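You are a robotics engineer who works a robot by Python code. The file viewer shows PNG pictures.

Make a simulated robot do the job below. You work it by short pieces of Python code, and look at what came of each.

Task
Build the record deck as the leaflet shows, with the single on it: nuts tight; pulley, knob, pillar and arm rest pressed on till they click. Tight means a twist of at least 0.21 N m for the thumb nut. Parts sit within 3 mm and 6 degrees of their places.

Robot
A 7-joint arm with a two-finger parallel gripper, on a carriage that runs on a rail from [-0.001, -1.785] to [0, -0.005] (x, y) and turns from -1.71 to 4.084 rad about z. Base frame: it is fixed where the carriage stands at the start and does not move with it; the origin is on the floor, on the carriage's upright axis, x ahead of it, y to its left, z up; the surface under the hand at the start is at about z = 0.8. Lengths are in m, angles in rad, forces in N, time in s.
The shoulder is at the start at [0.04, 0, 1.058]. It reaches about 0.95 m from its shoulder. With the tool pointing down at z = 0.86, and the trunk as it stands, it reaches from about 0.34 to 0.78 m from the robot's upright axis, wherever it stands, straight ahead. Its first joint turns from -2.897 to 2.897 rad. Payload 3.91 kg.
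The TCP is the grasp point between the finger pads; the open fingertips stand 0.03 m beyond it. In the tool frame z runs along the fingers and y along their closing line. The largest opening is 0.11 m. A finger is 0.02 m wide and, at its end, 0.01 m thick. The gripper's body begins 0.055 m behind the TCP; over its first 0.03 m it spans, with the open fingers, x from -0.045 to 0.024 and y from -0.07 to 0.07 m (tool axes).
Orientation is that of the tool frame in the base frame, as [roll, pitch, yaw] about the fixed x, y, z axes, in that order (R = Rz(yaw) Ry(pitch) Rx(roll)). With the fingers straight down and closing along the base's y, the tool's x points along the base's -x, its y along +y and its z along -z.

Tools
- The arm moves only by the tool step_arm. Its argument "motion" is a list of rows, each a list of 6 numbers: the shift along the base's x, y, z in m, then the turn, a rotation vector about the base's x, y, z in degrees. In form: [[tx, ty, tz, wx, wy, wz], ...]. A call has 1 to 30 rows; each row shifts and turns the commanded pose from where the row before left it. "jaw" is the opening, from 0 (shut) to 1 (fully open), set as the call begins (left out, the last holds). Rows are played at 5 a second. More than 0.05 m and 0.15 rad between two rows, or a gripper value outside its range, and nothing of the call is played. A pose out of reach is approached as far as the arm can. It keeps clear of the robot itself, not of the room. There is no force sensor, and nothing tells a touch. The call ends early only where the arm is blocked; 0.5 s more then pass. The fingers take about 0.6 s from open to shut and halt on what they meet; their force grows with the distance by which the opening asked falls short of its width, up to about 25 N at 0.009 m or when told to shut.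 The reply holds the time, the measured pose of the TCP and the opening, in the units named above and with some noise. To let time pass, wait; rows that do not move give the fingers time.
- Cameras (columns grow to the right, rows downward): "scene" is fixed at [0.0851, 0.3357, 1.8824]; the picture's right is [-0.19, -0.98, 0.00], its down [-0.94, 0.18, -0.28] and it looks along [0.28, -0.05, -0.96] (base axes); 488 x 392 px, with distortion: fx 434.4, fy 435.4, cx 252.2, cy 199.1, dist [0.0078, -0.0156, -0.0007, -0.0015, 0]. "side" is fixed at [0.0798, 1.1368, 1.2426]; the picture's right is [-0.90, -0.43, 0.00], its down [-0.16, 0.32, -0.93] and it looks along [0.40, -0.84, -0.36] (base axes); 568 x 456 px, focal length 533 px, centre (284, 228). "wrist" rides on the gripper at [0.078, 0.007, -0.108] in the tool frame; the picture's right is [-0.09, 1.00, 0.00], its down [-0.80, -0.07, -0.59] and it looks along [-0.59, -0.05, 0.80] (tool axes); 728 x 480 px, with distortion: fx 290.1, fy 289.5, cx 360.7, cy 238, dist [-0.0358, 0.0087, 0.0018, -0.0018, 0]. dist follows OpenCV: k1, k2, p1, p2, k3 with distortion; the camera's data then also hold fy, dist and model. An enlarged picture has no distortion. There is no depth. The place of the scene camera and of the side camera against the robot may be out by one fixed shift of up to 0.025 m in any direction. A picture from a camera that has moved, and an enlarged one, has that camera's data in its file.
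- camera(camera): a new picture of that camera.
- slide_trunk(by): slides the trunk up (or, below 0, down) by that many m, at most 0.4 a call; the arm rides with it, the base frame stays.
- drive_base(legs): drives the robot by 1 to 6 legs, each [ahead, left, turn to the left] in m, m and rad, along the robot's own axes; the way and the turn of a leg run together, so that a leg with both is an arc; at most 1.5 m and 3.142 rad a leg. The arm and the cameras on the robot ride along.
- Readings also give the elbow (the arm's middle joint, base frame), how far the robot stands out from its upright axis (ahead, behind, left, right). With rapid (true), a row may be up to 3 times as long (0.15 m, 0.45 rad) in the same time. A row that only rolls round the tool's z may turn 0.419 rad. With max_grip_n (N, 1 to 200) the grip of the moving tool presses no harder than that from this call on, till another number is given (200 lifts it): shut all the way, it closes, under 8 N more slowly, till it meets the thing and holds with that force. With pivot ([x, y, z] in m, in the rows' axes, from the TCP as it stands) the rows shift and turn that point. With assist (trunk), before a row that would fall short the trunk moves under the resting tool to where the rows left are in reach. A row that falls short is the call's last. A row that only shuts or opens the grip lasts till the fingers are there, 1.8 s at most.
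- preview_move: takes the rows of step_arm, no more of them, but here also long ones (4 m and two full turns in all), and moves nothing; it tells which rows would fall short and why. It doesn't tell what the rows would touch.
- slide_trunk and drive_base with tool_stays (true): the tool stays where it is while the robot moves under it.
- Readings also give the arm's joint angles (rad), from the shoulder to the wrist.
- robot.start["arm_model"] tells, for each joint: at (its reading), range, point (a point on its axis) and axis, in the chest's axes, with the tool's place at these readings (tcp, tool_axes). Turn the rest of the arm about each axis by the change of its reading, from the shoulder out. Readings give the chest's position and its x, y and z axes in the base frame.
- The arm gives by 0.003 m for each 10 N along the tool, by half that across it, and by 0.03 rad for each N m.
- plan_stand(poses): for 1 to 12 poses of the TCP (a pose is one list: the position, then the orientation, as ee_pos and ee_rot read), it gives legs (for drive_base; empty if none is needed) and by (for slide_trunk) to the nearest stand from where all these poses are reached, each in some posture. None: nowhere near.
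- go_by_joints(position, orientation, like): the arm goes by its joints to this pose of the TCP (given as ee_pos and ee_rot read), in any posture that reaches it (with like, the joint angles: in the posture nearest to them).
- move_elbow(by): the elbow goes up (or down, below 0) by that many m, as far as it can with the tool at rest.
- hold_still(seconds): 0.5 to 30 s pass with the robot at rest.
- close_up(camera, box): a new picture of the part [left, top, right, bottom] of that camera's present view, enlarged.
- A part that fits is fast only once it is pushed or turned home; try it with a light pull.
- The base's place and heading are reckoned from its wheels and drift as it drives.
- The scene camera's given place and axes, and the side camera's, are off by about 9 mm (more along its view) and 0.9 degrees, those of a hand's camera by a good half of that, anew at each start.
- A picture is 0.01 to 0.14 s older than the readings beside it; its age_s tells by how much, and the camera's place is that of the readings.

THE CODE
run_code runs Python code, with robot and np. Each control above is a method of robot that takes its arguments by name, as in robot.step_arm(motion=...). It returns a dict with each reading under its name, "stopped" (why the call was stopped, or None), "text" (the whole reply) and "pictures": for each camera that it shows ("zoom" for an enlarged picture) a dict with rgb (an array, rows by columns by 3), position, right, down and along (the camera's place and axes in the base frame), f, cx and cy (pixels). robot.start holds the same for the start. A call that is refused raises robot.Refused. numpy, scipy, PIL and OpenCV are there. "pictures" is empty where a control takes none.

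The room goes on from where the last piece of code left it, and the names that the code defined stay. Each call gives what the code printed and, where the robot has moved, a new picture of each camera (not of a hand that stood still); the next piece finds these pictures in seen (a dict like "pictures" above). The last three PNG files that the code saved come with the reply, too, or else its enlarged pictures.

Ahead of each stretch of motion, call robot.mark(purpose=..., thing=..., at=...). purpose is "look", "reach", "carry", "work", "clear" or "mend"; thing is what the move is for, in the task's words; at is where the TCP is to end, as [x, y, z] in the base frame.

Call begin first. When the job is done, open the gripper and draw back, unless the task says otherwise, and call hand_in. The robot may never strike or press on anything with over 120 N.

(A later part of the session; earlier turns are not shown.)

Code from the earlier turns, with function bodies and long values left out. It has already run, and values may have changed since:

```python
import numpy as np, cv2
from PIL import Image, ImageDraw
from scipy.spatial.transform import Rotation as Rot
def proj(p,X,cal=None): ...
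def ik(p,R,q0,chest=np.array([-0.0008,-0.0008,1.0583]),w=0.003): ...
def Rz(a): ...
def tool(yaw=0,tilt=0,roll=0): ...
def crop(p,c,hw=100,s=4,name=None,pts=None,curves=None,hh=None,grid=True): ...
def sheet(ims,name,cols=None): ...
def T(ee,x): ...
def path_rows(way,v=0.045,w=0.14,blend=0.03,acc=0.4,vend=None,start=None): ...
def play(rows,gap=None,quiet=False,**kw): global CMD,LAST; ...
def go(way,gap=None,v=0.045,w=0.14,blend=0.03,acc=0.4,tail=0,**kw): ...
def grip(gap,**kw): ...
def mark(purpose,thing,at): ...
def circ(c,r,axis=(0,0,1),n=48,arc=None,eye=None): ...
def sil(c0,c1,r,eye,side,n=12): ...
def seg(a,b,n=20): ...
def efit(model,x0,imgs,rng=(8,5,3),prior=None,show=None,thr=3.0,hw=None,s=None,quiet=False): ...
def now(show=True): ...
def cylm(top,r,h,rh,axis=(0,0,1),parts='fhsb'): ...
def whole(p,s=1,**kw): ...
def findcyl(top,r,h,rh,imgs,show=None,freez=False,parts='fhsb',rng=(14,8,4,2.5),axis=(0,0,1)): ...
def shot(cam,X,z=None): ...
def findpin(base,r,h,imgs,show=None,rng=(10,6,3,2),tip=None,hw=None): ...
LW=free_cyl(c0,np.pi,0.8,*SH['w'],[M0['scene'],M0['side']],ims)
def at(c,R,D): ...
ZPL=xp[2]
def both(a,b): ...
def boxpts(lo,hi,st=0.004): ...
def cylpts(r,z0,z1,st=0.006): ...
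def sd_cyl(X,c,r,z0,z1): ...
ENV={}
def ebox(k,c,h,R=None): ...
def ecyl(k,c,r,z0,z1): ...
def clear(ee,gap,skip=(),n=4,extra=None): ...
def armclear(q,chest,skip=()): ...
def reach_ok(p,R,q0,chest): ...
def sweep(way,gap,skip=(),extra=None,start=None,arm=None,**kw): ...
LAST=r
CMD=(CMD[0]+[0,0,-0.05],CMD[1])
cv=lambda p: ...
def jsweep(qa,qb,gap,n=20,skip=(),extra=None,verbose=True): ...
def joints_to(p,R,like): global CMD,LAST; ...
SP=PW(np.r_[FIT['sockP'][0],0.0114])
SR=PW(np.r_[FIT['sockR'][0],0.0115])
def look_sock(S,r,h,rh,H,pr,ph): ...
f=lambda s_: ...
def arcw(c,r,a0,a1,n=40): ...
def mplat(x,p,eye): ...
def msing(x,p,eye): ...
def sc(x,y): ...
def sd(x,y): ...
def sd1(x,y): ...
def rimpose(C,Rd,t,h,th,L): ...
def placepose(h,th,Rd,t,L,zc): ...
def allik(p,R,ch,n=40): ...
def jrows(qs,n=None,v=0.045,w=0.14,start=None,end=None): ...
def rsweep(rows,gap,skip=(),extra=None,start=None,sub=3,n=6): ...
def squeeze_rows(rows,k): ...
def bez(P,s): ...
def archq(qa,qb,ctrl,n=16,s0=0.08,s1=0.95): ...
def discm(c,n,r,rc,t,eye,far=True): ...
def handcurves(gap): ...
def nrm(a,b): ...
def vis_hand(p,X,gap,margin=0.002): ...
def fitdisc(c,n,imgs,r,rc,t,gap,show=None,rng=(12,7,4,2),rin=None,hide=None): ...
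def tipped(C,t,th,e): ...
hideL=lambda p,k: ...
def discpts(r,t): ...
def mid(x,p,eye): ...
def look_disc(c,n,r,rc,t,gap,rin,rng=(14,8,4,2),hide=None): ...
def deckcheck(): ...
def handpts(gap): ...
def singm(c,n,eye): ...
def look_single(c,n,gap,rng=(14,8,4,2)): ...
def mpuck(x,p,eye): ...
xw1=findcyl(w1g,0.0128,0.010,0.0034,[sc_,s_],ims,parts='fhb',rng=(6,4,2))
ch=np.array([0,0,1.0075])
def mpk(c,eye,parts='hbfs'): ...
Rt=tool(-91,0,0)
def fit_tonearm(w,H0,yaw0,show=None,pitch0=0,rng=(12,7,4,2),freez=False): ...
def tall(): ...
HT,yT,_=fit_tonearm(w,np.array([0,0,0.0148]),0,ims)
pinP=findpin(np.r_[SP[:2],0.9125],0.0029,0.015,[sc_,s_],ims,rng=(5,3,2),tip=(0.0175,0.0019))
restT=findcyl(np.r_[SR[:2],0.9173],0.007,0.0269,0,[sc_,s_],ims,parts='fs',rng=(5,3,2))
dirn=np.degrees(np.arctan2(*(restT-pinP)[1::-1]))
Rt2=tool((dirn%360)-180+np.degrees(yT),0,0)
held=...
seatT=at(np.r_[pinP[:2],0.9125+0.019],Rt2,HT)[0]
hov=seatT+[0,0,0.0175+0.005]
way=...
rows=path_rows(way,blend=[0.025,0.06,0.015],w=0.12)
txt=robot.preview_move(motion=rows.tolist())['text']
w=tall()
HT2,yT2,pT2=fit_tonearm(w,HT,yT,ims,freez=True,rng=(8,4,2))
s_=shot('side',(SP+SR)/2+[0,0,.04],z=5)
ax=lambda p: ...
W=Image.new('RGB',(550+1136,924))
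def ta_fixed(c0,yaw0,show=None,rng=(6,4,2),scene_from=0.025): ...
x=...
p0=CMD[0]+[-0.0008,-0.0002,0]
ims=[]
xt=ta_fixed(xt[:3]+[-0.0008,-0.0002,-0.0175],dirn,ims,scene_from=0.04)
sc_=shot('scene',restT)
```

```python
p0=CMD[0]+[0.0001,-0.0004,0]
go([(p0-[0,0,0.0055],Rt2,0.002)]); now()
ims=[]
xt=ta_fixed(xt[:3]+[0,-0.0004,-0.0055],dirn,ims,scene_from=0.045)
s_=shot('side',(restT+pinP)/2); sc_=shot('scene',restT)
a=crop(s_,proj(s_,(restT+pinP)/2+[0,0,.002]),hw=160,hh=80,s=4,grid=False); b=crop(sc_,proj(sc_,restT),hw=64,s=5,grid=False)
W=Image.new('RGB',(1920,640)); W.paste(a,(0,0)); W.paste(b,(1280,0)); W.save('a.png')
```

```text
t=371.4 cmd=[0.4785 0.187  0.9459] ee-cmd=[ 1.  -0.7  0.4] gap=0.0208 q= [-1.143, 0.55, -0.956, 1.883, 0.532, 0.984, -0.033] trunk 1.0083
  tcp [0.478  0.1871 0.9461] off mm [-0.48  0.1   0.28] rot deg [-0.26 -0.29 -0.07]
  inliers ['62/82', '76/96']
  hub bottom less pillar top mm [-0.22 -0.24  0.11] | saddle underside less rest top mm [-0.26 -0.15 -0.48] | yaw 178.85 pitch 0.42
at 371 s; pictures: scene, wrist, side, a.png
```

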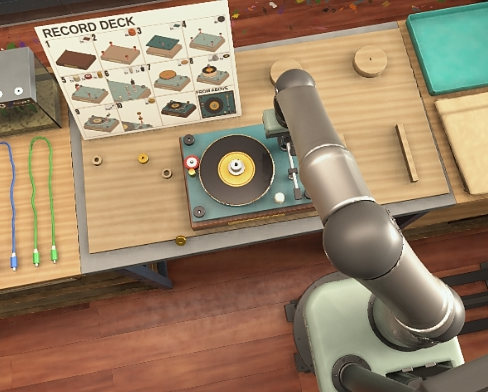

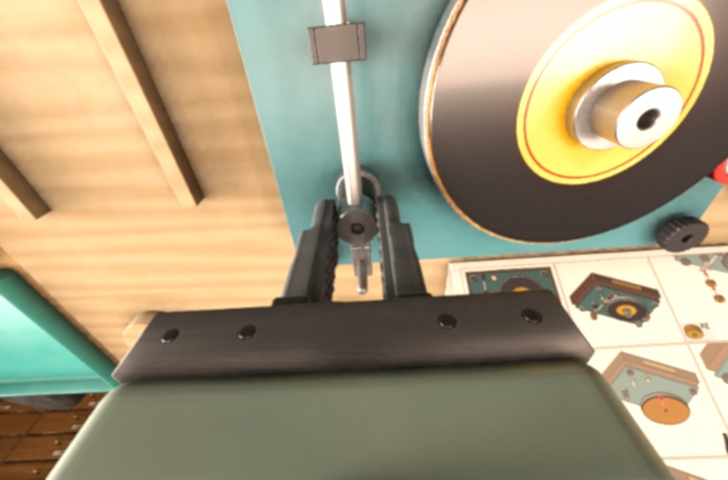

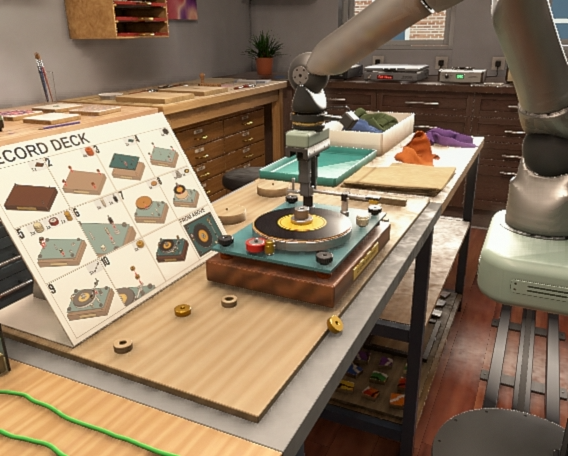

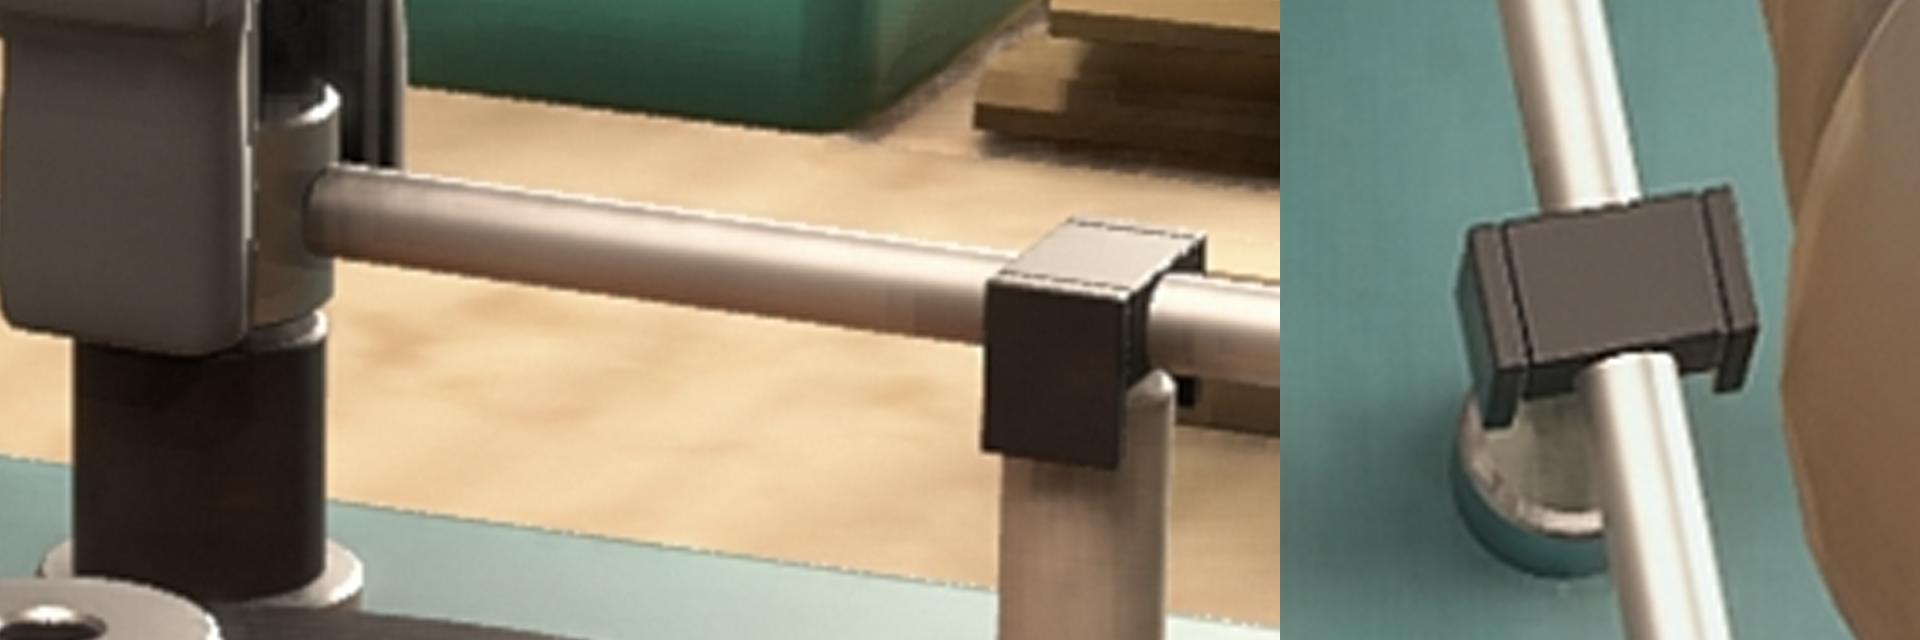

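```python
Rl=Rz(dirn); hb=np.r_[pinP[:2],0.9125]
ecyl('ta_hub',hb,0.0106,0.9125,0.9315); ebox('ta_tube',hb+Rl@[0.08,0,0.0095],[0.07,0.0105,0.0065],Rl); ebox('ta_tail',hb+Rl@[-0.028,0,0.003],[0.018,0.006,0.003],Rl)
TP_=hb+Rl@[-0.0338,0,0.0316]; ecyl('ta_pin',TP_,0.003,0.9185,0.9445)
Rw=tool(45,11,0); DW=np.array([0,0,0.0268]); cw=np.array([0.541,0.547,0.8178]); pw=at(cw,Rw,DW)[0]; preW=pw-Rw[:,2]*0.03; p0=CMD[0].copy()
print(clear((pw,Rw),0.04))
way=[(p0+[0,0,0.042],Rt2,0.03),(np.array([0.49,0.30,0.995]),tool(15,4,0)),(preW+[-0.012,-0.03,0.085],tool(42,11,0)),(preW,Rw,0.03)]
rows=path_rows(way,blend=[0.015,0.06,0.05]); rsweep(rows,lambda k:0.034 if k<1 else 0.04,n=7); txt=robot.preview_move(motion=np.vstack([rows,np.r_[Rw[:,2]*0.03,0,0,0]]).tolist())['text']; print(txt); assert 'every row' in txt
mark('clear','tone arm',way[0][0]); grip(0.034)
mark('reach','brass weight',pw)
play(rows,gap=0.04); now(); print(LAST['elbow'])
w=shot('wrist',xw1,z=3); ims=[]
cw1=findcyl(xw1,0.0128,0.010,0.0036,[w],ims,parts='fhb')
xt=ta_fixed(xt[:3],dirn,ims,scene_from=0.016)
sheet([i.resize((660,660)) for i in ims],'a.png')
```

```text
[(1.6, 'f+', 'board'), (1.6, 'f-', 'board'), (6.4, 'f-', 'w1'), (7.6, 'f+', 'w1')]
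13 rows; least room [(5.9, 'f+', 'ta_hub', 0), (5.9, 'f+', 'ta_tube', 0), (6.9, 'f-', 'ta_hub', 0), (7.1, 'f-', 'ta_tube', 0), (10.0, 'f+', 'pillar', 0), (10.2, 'f-', 'pillar', 0), (10.9, 'f+', 'ta_tail', 0)]
every row is in reach
t=372.0 cmd=[0.4785 0.187  0.9459] ee-cmd=[ 1.  -0.6  0.4] gap=0.0338 q= [-1.143, 0.55, -0.956, 1.883, 0.532, 0.984, -0.033] trunk 1.0083
t=375.0 cmd=[0.5333 0.5393 0.8736] ee-cmd=[-1.4  1.9 -0.1] gap=0.0398 q= [-1.087, 1.094, -0.613, 0.927, 0.609, 1.075, -0.215] trunk 1.0076
  tcp [0.5327 0.5409 0.8749] off mm [-0.63  1.59  1.35] rot deg [-0.05  0.01 -0.05]
[0.221, 0.3014, 1.1565]
  inliers ['47/72']
  found [0.5409 0.5465 0.821 ] shift mm [-0.59  1.13  0.  ]
  inliers ['60/82', '74/96']
  hub bottom less pillar top mm [-0.37 -0.48 -2.69] | saddle underside less rest top mm [-0.31 -0.19 -1.79] | yaw 178.7 pitch -0.64
at 375 s; pictures: scene, wrist, side, a.png
```

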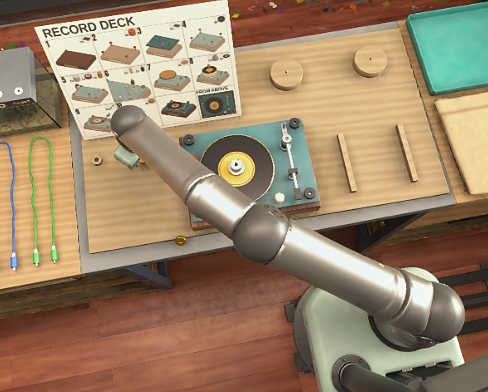

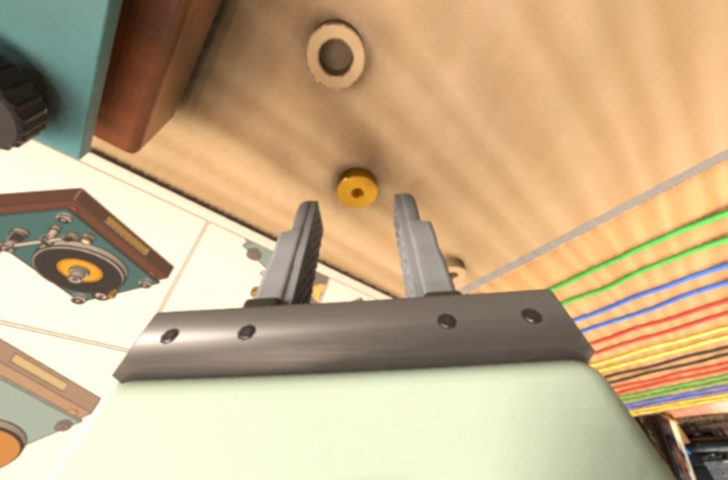

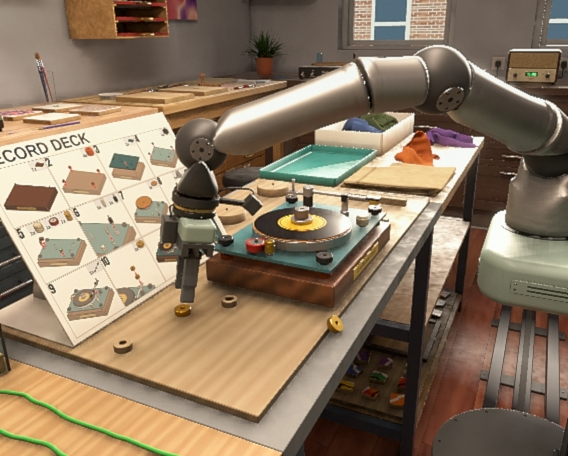

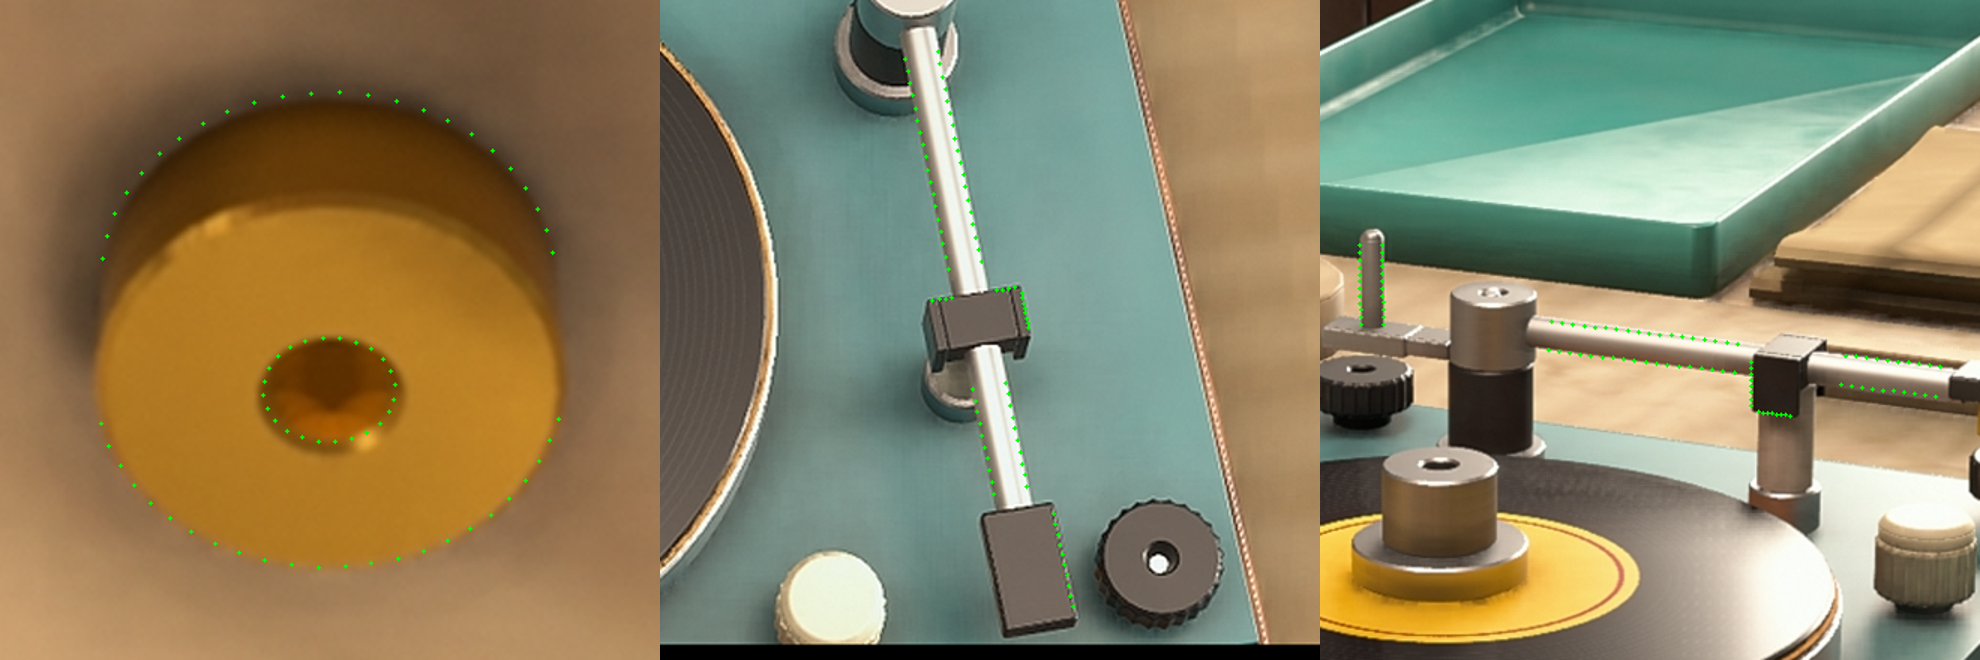

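```python
ims=[]; g=np.r_[TP_[:2],0.93]; sc_=shot('scene',g); s_=shot('side',g)
def mtail(x,p,eye):
    t=x[:3]; b=t-[0,0,x[3]]
    return [sil(t-[0,0,.003],b+[0,0,.001],0.0028,eye,s,14) for s in (1,-1)]+[circ(t,0.0018,n=16),circ(b,0.0028,arc=(-70,70),eye=eye,n=12)]
xtp=efit(mtail,[*TP_[:2],0.9425,0.0255],[sc_,s_],rng=(6,4,2),show=ims); print(xtp,xtp[2]-xtp[3])
cw=np.array([0.5406,0.5463,0.8178]); pw=at(cw,Rw,DW)[0]
go([(pw,Rw,0.012)]); grip(0); now()
w=shot('wrist',xw1,z=3)
c=findcyl(cw1,0.0128,0.010,0.0036,[w],ims,parts='fhb',rng=(8,5,3,2)); HW=(c-CMD[0])@CMD[1]; print('in hand',np.round(HW*1e3,2))
s_=shot('side',xw1); ims.append(crop(s_,proj(s_,xw1),hw=110,s=2,grid=False))
sheet(ims,'a.png')
```

```text
inliers ['52/56', '45/56']
[0.5136 0.1867 0.9424 0.025 ] 0.9173835107010336
t=376.1 cmd=[0.537  0.5427 0.8441] ee-cmd=[-0.8  0.4 -0.5] gap=0.0398 q= [-1.073, 1.141, -0.593, 0.909, 0.614, 1.038, -0.215] trunk 1.0076
t=376.6 cmd=[0.537  0.5427 0.8441] ee-cmd=[-0.8  0.6 -0.6] gap=0.0249 q= [-1.073, 1.14, -0.593, 0.909, 0.614, 1.038, -0.215] trunk 1.0076
  tcp [0.5366 0.543  0.8453] off mm [-0.4   0.31  1.19] rot deg [ 0.08 -0.03 -0.16]
  inliers ['44/72']
  found [0.5408 0.5464 0.821 ] shift mm [-0.15 -0.08  0.  ]
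in hand [-0.78 -0.05 23.69]
at 377 s; pictures: scene, wrist, side, a.png
```

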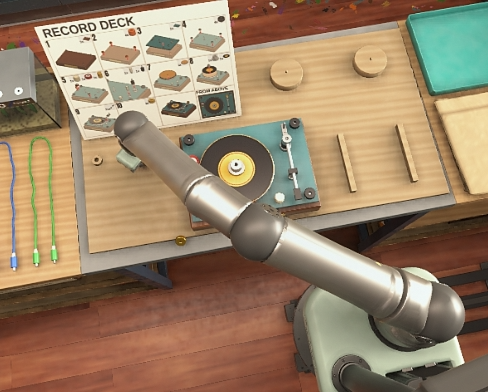

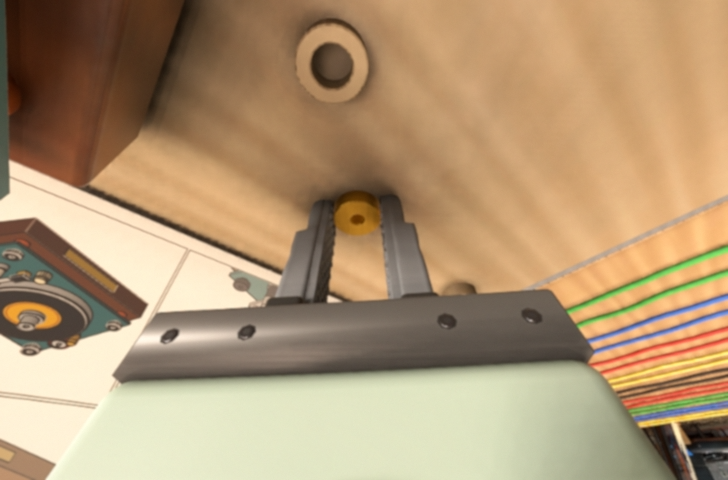

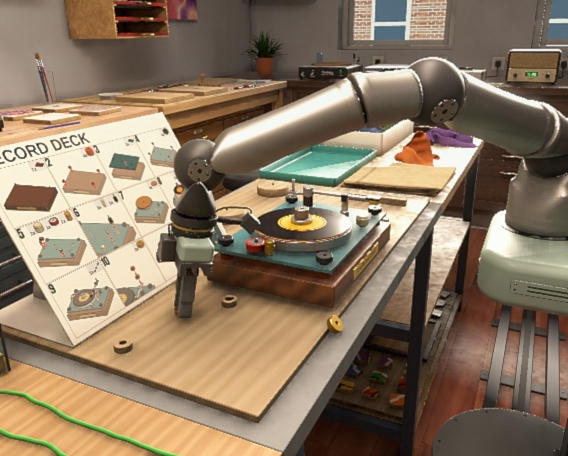

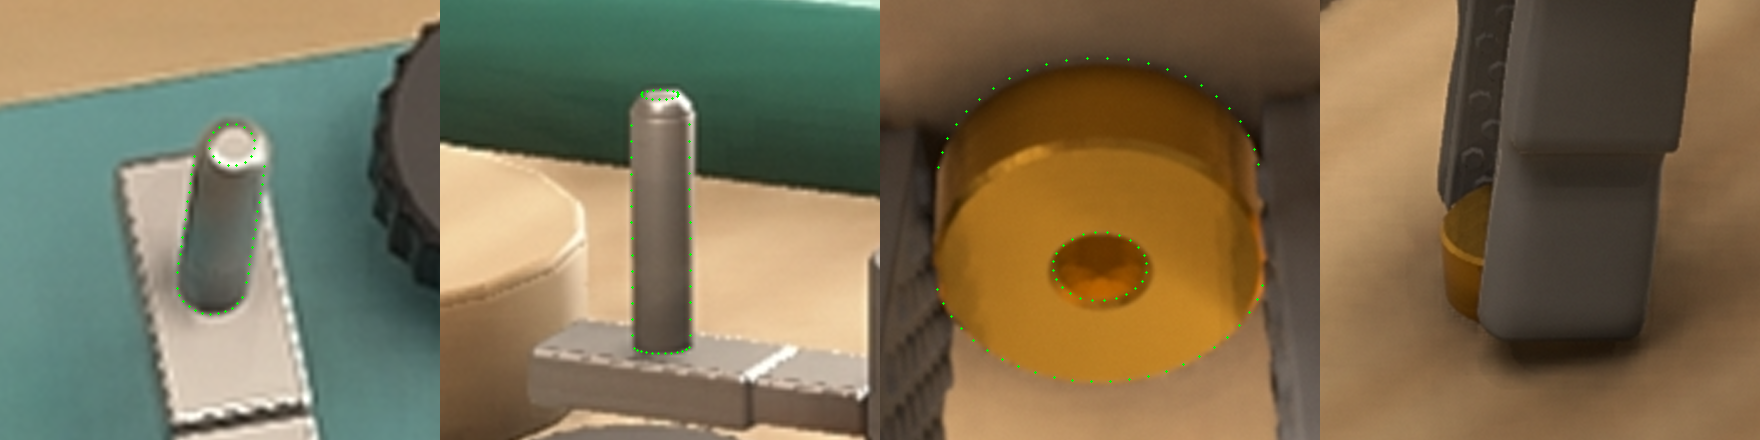

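```python
tip=xtp[:3].copy(); Rw2=tool(0,11,0); del ENV['w1']
held={'part':HW+cylpts(0.0128,-0.010,0)@Rw2}
hov=at(tip+[0,0,0.005+0.010],Rw2,HW)[0]; p0=CMD[0].copy()
way=[(p0+[-0.01,-0.012,0.115],tool(42,11,0)),(np.array([0.512,0.33,1.005]),tool(15,11,0)),(hov+[0,0.008,0.025],Rw2),(hov,Rw2,0.015)]
rows=path_rows(way,blend=[0.06,0.06,0.015]); rsweep(rows,0.025,extra=held,skip=(('part','board'),('part','table')),n=7); txt=robot.preview_move(motion=rows.tolist())['text']; print(txt); assert 'every row' in txt
mark('carry','brass weight',hov-[0,0,0.03])
play(rows); now()
def look_weight(H,axis=(0,0,1),pin=True):
    w=shot('wrist',tip,z=3); s_=shot('side',tip); sc_=shot('scene',tip); ims=[]
    c=findcyl(T(CMD,H),0.0128,0.010,0.0038,[w],ims,parts='fhb',rng=(5,3,2),zs=0.0002)
    x=efit(lambda x,p,e:[sil(np.r_[x,0.9185],np.r_[x,0.930],0.0028,e,s,14) for s in (1,-1)]+[circ(np.r_[x,0.9174],0.0028,arc=(-70,70),eye=e,n=12)],tip[:2],[w],rng=(8,5,3,2),show=ims,hw=110,thr=1.5)
    print('  wrist: pin less weight mm',np.round((x-c[:2])*1e3,2))
    ims.append(crop(s_,proj(s_,tip),hw=110,s=4,grid=False,curves=[proj(s_,seg(tip-[0,0,.025],tip+[0,0,.02],16)),(proj(s_,np.vstack([circ(c,0.0128),circ(c-[0,0,.01],0.0128)])),(255,0,0))]))
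    ims.append(crop(sc_,proj(sc_,tip),hw=82,s=4,grid=False,curves=[(proj(sc_,circ(c,0.0128)),(255,0,0))]))
    W=Image.new('RGB',(440+880+656,880)); W.paste(ims[0],(0,0)); W.paste(ims[1],(0,440)); W.paste(ims[2],(440,0)); W.paste(ims[3],(1320,0)); W.save('a.png')
look_weight(HW)
```

```text
13 rows; least room [(6.3, 'f+', 'board', 0), (6.3, 'f-', 'board', 0), (9.8, 'part', 'ta_pin', 12), (11.4, 'f+', 'ta_pin', 12), (11.5, 'f-', 'ta_pin', 12), (17.7, 'f+', 'table', 0), (17.7, 'f-', 'table', 0)]
every row is in reach
t=379.6 cmd=[0.5083 0.1867 0.9805] ee-cmd=[-0.   0.1  1.1] gap=0.0249 q= [-1.204, 0.492, -1.016, 1.878, 0.487, 0.846, -0.017] trunk 1.0077
  tcp [0.5079 0.187  0.9814] off mm [-0.39  0.3   0.95] rot deg [-0.11 -0.26  0.3 ]
Traceback (most recent call last):
  File "code161", line 16, in <module>
    look_weight(HW)
    ~~~~~~~~~~~^^^^
  File "code161", line 10, in look_weight
    c=findcyl(T(CMD,H),0.0128,0.010,0.0038,[w],ims,parts='fhb',rng=(5,3,2),zs=0.0002)
TypeError: findcyl() got an unexpected keyword argument 'zs'
at 380 s; pictures: scene, wrist, side, 1434_zoom.png, 1435_zoom.png, 1436_zoom.png
```

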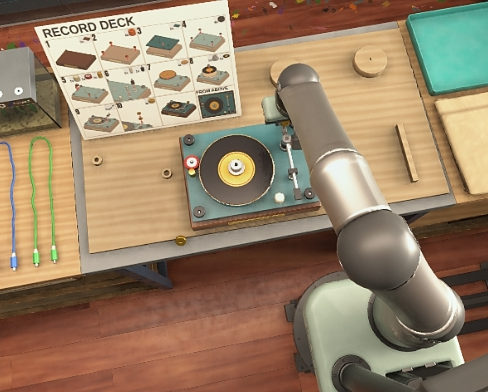

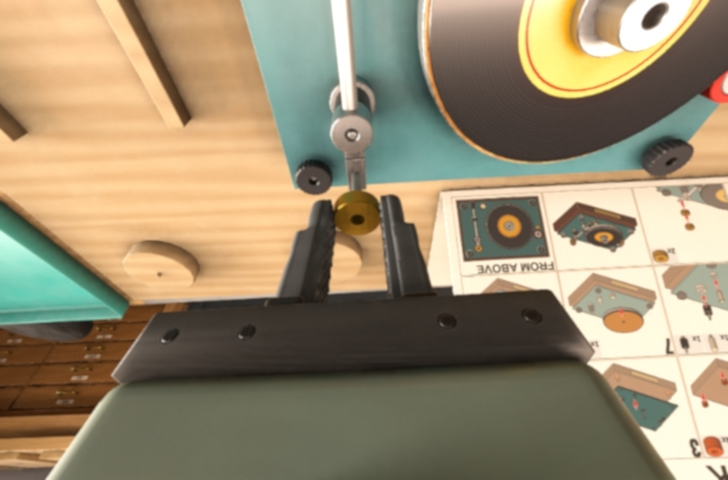

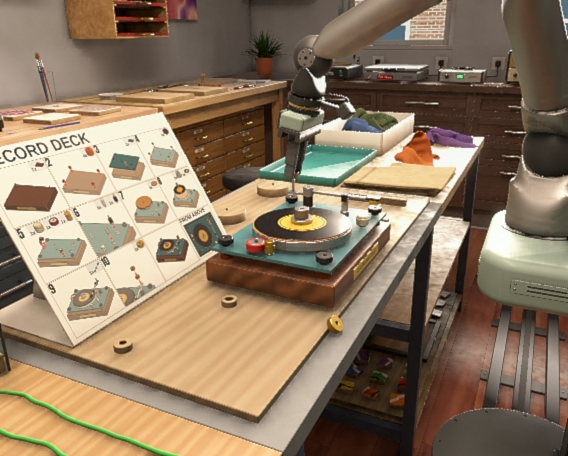

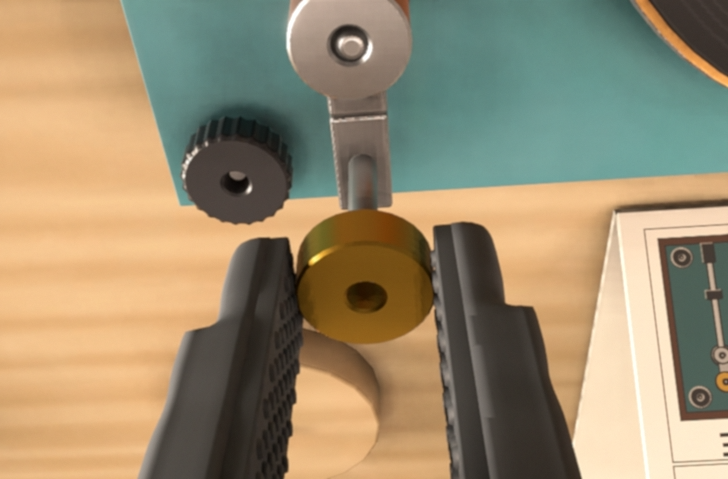

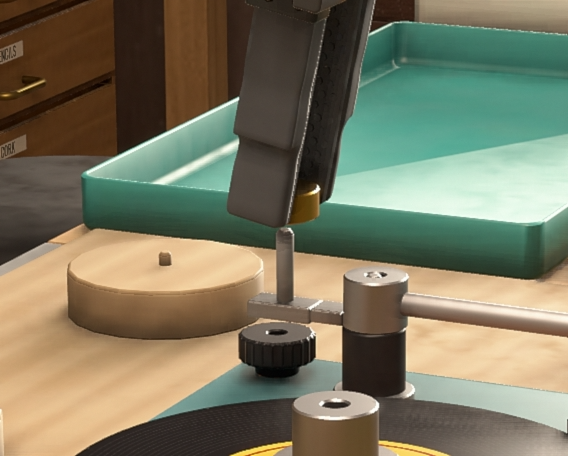

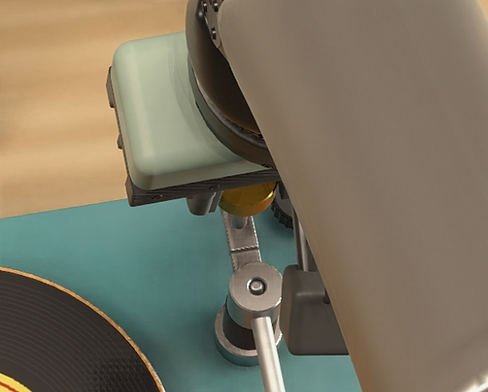

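```python
def look_weight(H,axis=(0,0,1),pin=True):
    w=shot('wrist',tip,z=3); s_=shot('side',tip); sc_=shot('scene',tip); ims=[]
    c=findcyl(T(CMD,H),0.0128,0.010,0.0038,[w],ims,parts='fhb',rng=(5,3,2))
    x=efit(lambda x,p,e:[sil(np.r_[x,0.9185],np.r_[x,0.930],0.0028,e,s,14) for s in (1,-1)]+[circ(np.r_[x,0.9174],0.0028,arc=(-70,70),eye=e,n=12)],tip[:2],[w],rng=(8,5,3,2),show=ims,hw=110,thr=1.5)
    print('  wrist: pin less weight mm',np.round((x-c[:2])*1e3,2))
    ims.append(crop(s_,proj(s_,tip),hw=110,s=4,grid=False,curves=[proj(s_,seg(tip-[0,0,.025],tip+[0,0,.02],16)),(proj(s_,np.vstack([circ(c,0.0128),circ(c-[0,0,.01],0.0128)])),(255,0,0))]))
    ims.append(crop(sc_,proj(sc_,tip),hw=82,s=4,grid=False,curves=[(proj(sc_,np.vstack([circ(c,0.0128),circ(c-[0,0,.01],0.0128)])),(255,0,0))]))
    W=Image.new('RGB',(440+880+656,880)); W.paste(ims[0],(0,0)); W.paste(ims[1],(0,440)); W.paste(ims[2],(440,0)); W.paste(ims[3],(1320,0)); W.save('a.png')
look_weight(HW)
```

```text
inliers ['47/72']
  found [0.5141 0.1867 0.9574] shift mm [ 0.54 -0.01  0.  ]
  inliers ['30/40']
  wrist: pin less weight mm [-1.38 -0.33]
at 380 s; pictures: a.png
```

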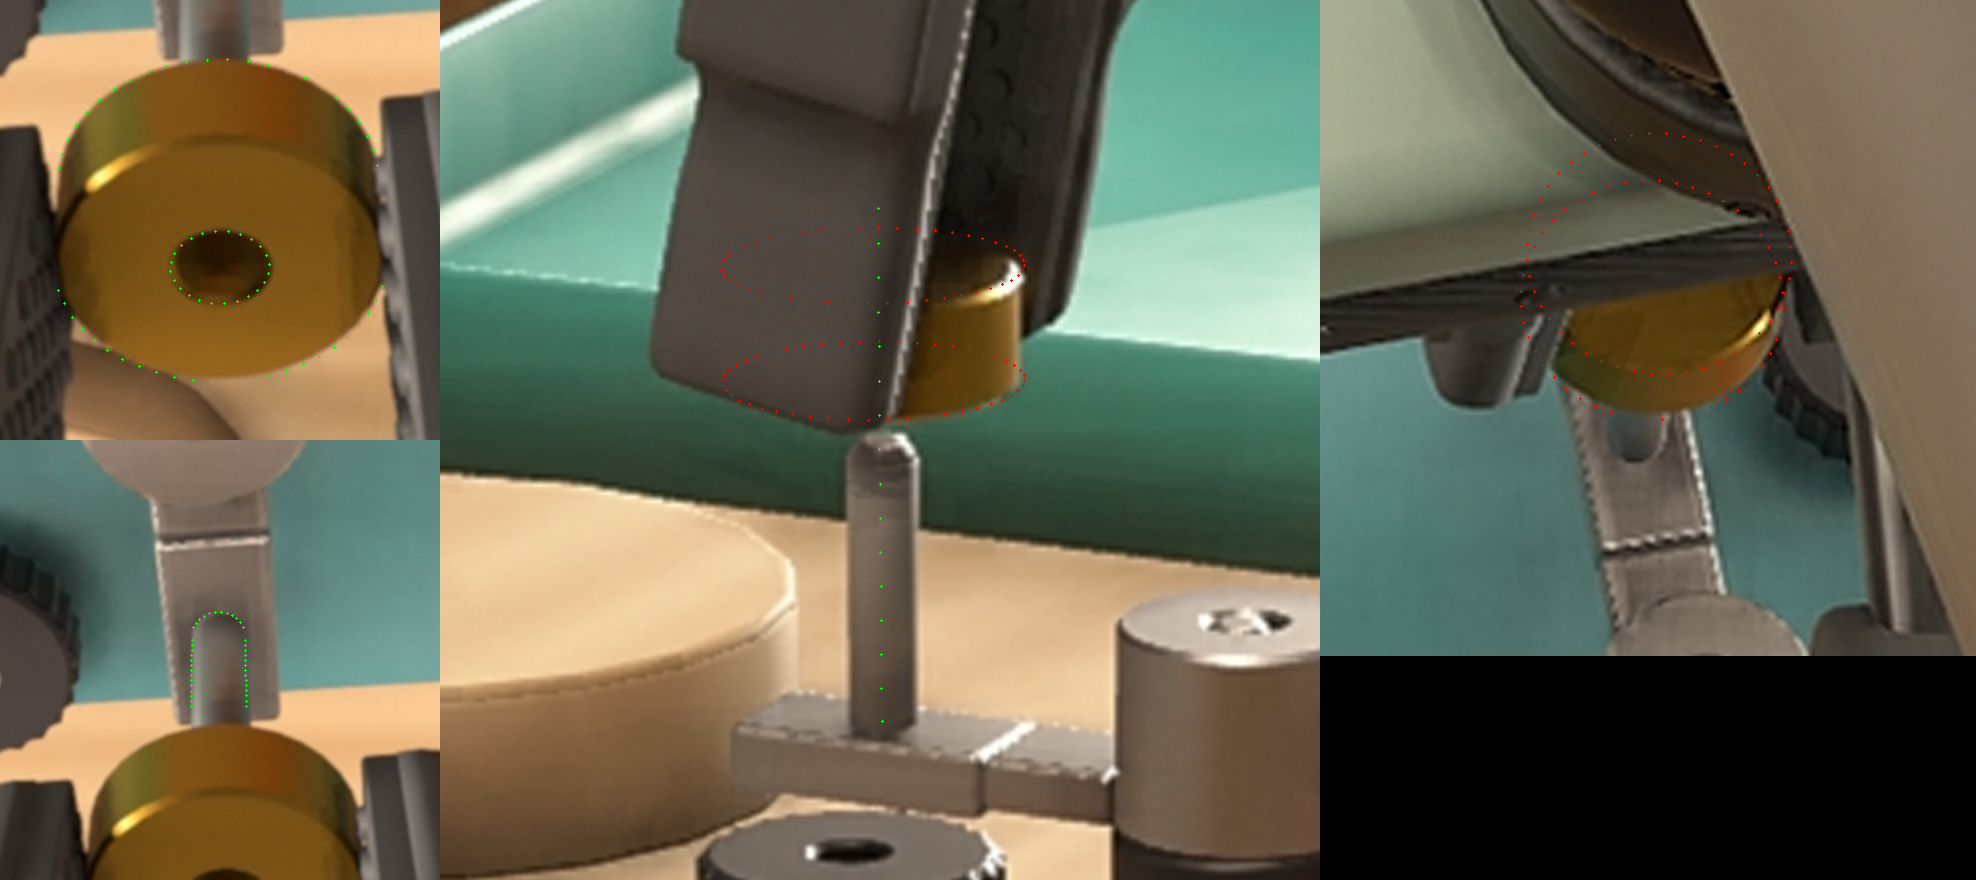

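```python
HW=(np.array([0.5141,0.1867,0.9574])-CMD[0])@CMD[1]
p0=CMD[0]+[-0.0009,-0.0003,0]
go([(p0-[0,0,0.003],Rw2,0.003),(p0-[0,0,0.012],Rw2,0.004)],blend=0.001); now()
look_weight(HW)
```

```text
t=380.8 cmd=[0.5074 0.1864 0.9685] ee-cmd=[-0.4 -1.5  0. ] gap=0.0249 q= [-1.192, 0.503, -0.997, 1.894, 0.501, 0.82, -0.028] trunk 1.0077
  tcp [0.5067 0.1868 0.9702] off mm [-0.74  0.37  1.7 ] rot deg [-0.08 -0.3   0.31]
  inliers ['44/72']
  found [0.5132 0.1864 0.9454] shift mm [ 0.01 -0.    0.  ]
  inliers ['15/40']
  wrist: pin less weight mm [-0.67 -0.39]
at 381 s; pictures: scene, wrist, side, a.png
```

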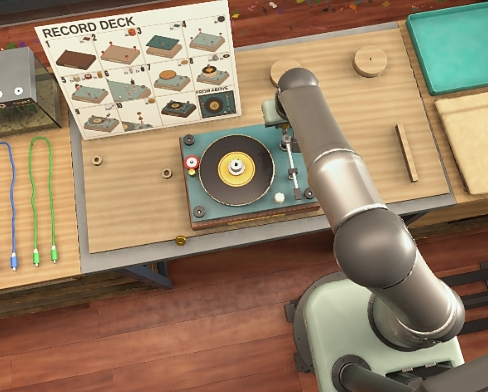

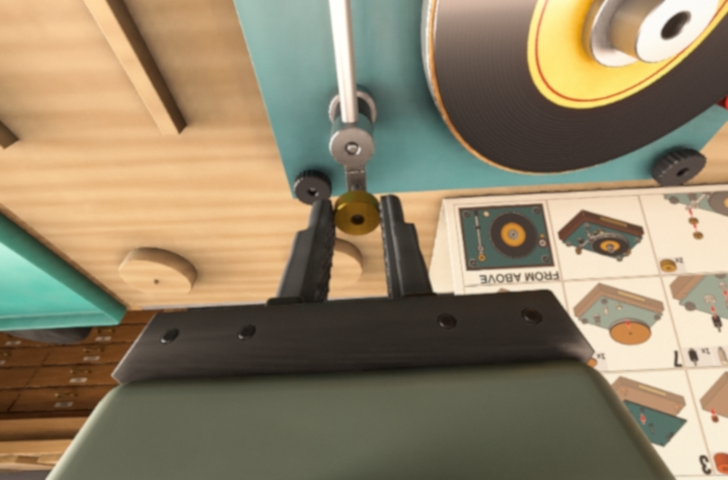

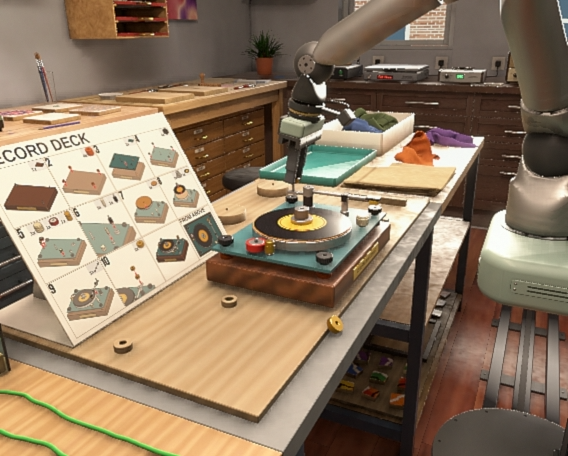

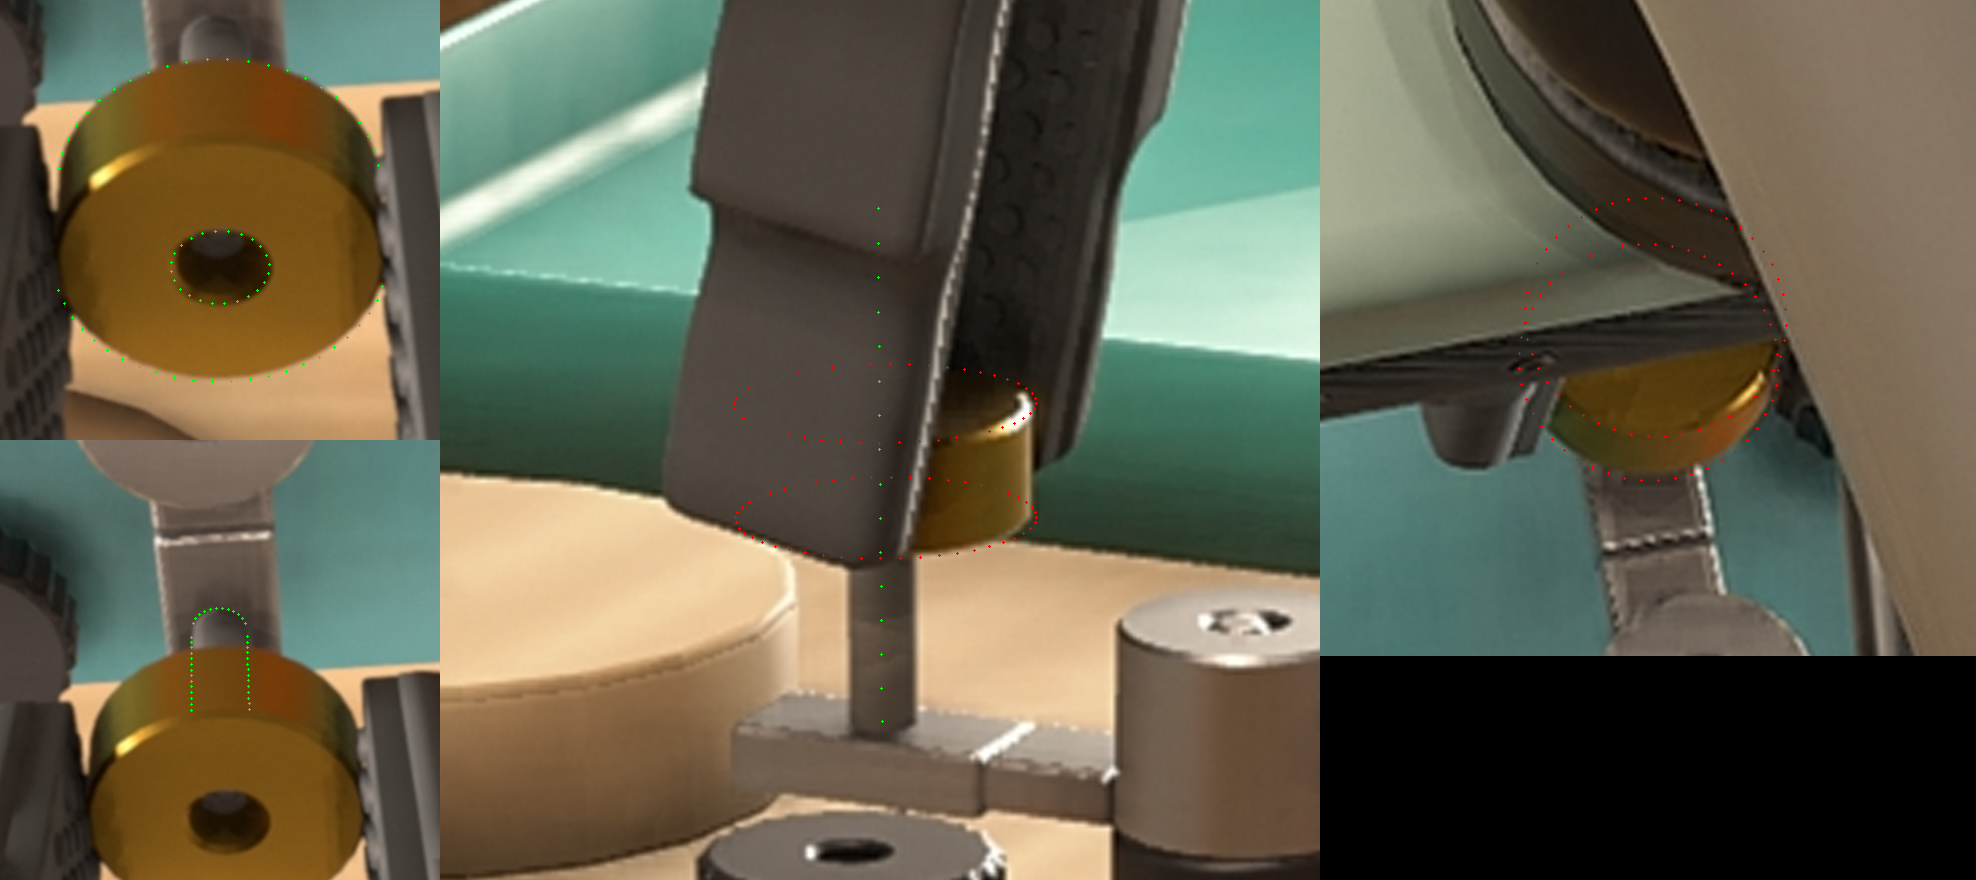

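```python
go([(CMD[0]+[-0.0001,-0.0002,-0.0176],Rw2,0.005)]); now()
s_=shot('side',tip); ims=[]
crop(s_,proj(s_,tip+[-0.02,0,-0.015]),hw=200,hh=110,s=4,grid=False,name='a.png',curves=[(proj(s_,np.vstack([circ(T(CMD,HW)-[0,0,.01],0.0125)])),(255,0,0)),proj(s_,circ(tip-[0,0,.025],0.0125))])
print(LW)
```

```text
t=382.0 cmd=[0.5073 0.1862 0.9509] ee-cmd=[ 1.  -1.   0.6] gap=0.0249 q= [-1.169, 0.522, -0.969, 1.915, 0.529, 0.782, -0.042] trunk 1.0077
  tcp [0.5074 0.1854 0.9534] off mm [ 0.06 -0.86  2.56] rot deg [-0.07 -0.27 -0.24]
[0.312  0.4815 0.8126 3.1302 0.7194]
at 382 s; pictures: scene, wrist, side, a.png
```

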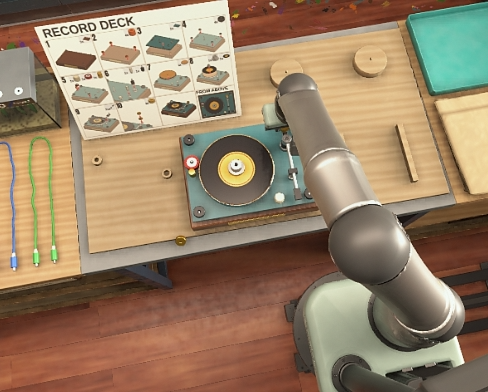

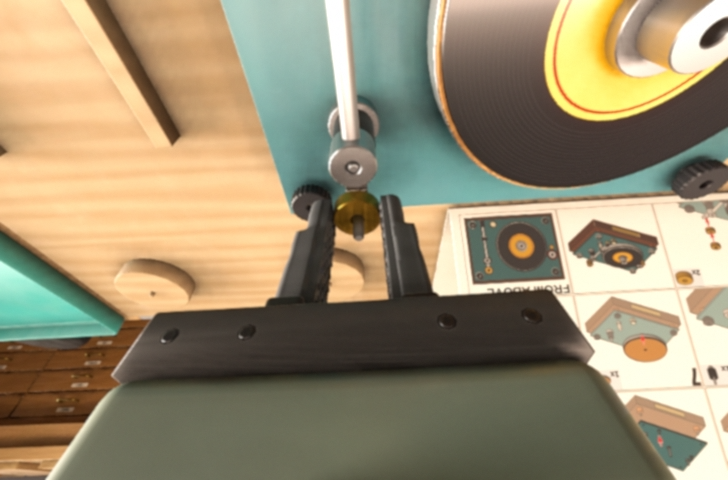

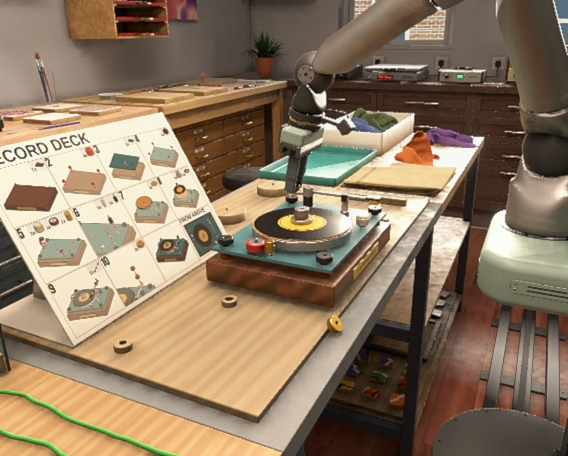

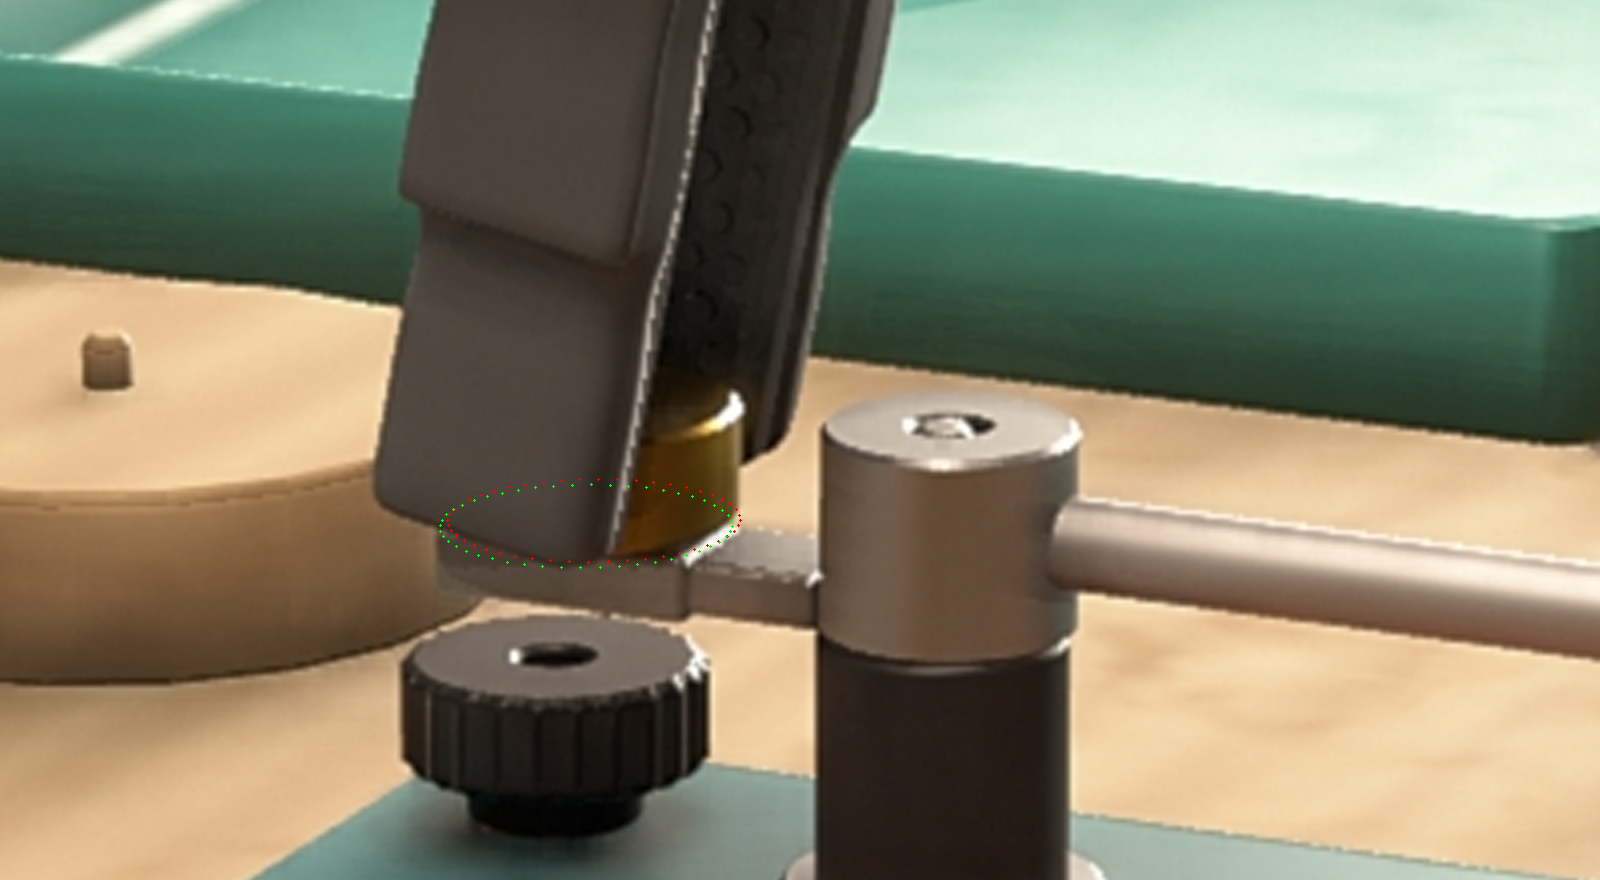

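```python
def axv(az,el): return np.array([np.cos(az)*np.cos(el),np.sin(az)*np.cos(el),np.sin(el)])
def mw(x,p,eye,parts='fhb'):
    a=axv(x[3]*100,x[4]*100); return cylm(None,0.0126,0.010,0.0038,parts=parts)(x[:3]+a*0.005,eye,a)
ims=[]; sc_=shot('scene',LW[:3]); s_=shot('side',LW[:3])
x=efit(lambda x,p,e:mw(x,p,e,'fhsb'),np.r_[LW[:3],LW[3:]/100],[sc_,s_],rng=(6,4,2),show=ims); print(x[:3],np.degrees(x[3:]*100))
sheet([i.resize((660,660)) for i in ims],'a.png')
cL=x[:3].copy(); az,el=np.degrees(x[3:]*100)
RL=tool(az-180,90-el,0); DL=np.array([0,0,0.0272]); pL=at(cL,RL,DL)[0]; print(pL,clear((pL,RL),0.04,n=5))
ecyl('w1',tip,0.0126,0.9174,0.9275)
preL=pL-RL[:,2]*0.03; p0=CMD[0].copy()
way=[(p0+[0,0,0.04],Rw2,0.03),(np.array([0.40,0.33,0.995]),tool(0,22,0)),(preL+[0.012,-0.015,0.085],tool(az-180,90-el-4,0)),(preL,RL,0.025)]
rows=path_rows(way,blend=[0.015,0.07,0.04]); rsweep(rows,lambda k:0.036 if k<1 else 0.04,n=9); txt=robot.preview_move(motion=np.vstack([rows,np.r_[RL[:,2]*0.03,0,0,0]]).tolist())['text']; print(txt)
q=np.array(LAST['joint angles']); p,R=CMD
for k,x in enumerate(rows):
    p=p+x[:3]; R=Rot.from_rotvec(np.radians(x[3:])).as_matrix()@R
    q,e1,e2=ik(p,R,q,ch)
    if k%3==0 or k==len(rows)-1: print(k,np.round(p,3),np.round(q,2),round(e1*1e3,1),armclear(q,ch)[0])
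```

```text
inliers ['80/96', '80/96']
[0.3113 0.4815 0.8127] [178.3297  44.5198]
[0.2919 0.4821 0.8317] [(2.9, 'f+', 'board'), (3.2, 'f-', 'board'), (3.9, 'f+', 'table'), (3.9, 'f-', 'table'), (6.0, 'f+', 'w2')]
14 rows; least room [(5.0, 'f+', 'w1', 0), (5.9, 'f-', 'w1', 0), (12.6, 'f+', 'ta_tail', 0), (14.0, 'f-', 'ta_tail', 0), (14.4, 'f+', 'ta_pin', 0), (15.0, 'f-', 'ta_pin', 1), (15.1, 'f+', 'w2', 13), (15.1, 'f-', 'w2', 13), (16.7, 'f+', 'ta_hub', 0)]
every row is in reach
0 [0.507 0.186 0.965] [-1.18  0.51 -0.99  1.9   0.51  0.82 -0.03] 0.0 (185.7, 'ta_pin')
3 [0.449 0.264 0.993] [-1.57  0.45 -1.15  1.96  0.39  0.75  0.27] 0.0 (226.1, 'puck')
6 [0.369 0.367 0.979] [-1.99  0.61 -1.28  2.    0.37  0.63  0.61] 0.0 (231.5, 'single')
9 [0.291 0.458 0.936] [-2.22  0.95 -1.3   1.93  0.43  0.61  0.93] 0.0 (231.1, 'nutFL')
12 [0.272 0.481 0.865] [-2.23  1.14 -1.22  1.9   0.49  0.54  1.05] 0.0 (209.1, 'nutFL')
13 [0.271 0.483 0.853] [-2.23  1.17 -1.21  1.89  0.5   0.53  1.07] 0.0 (203.3, 'w2')
at 382 s; pictures: scene, wrist, side, a.png
```

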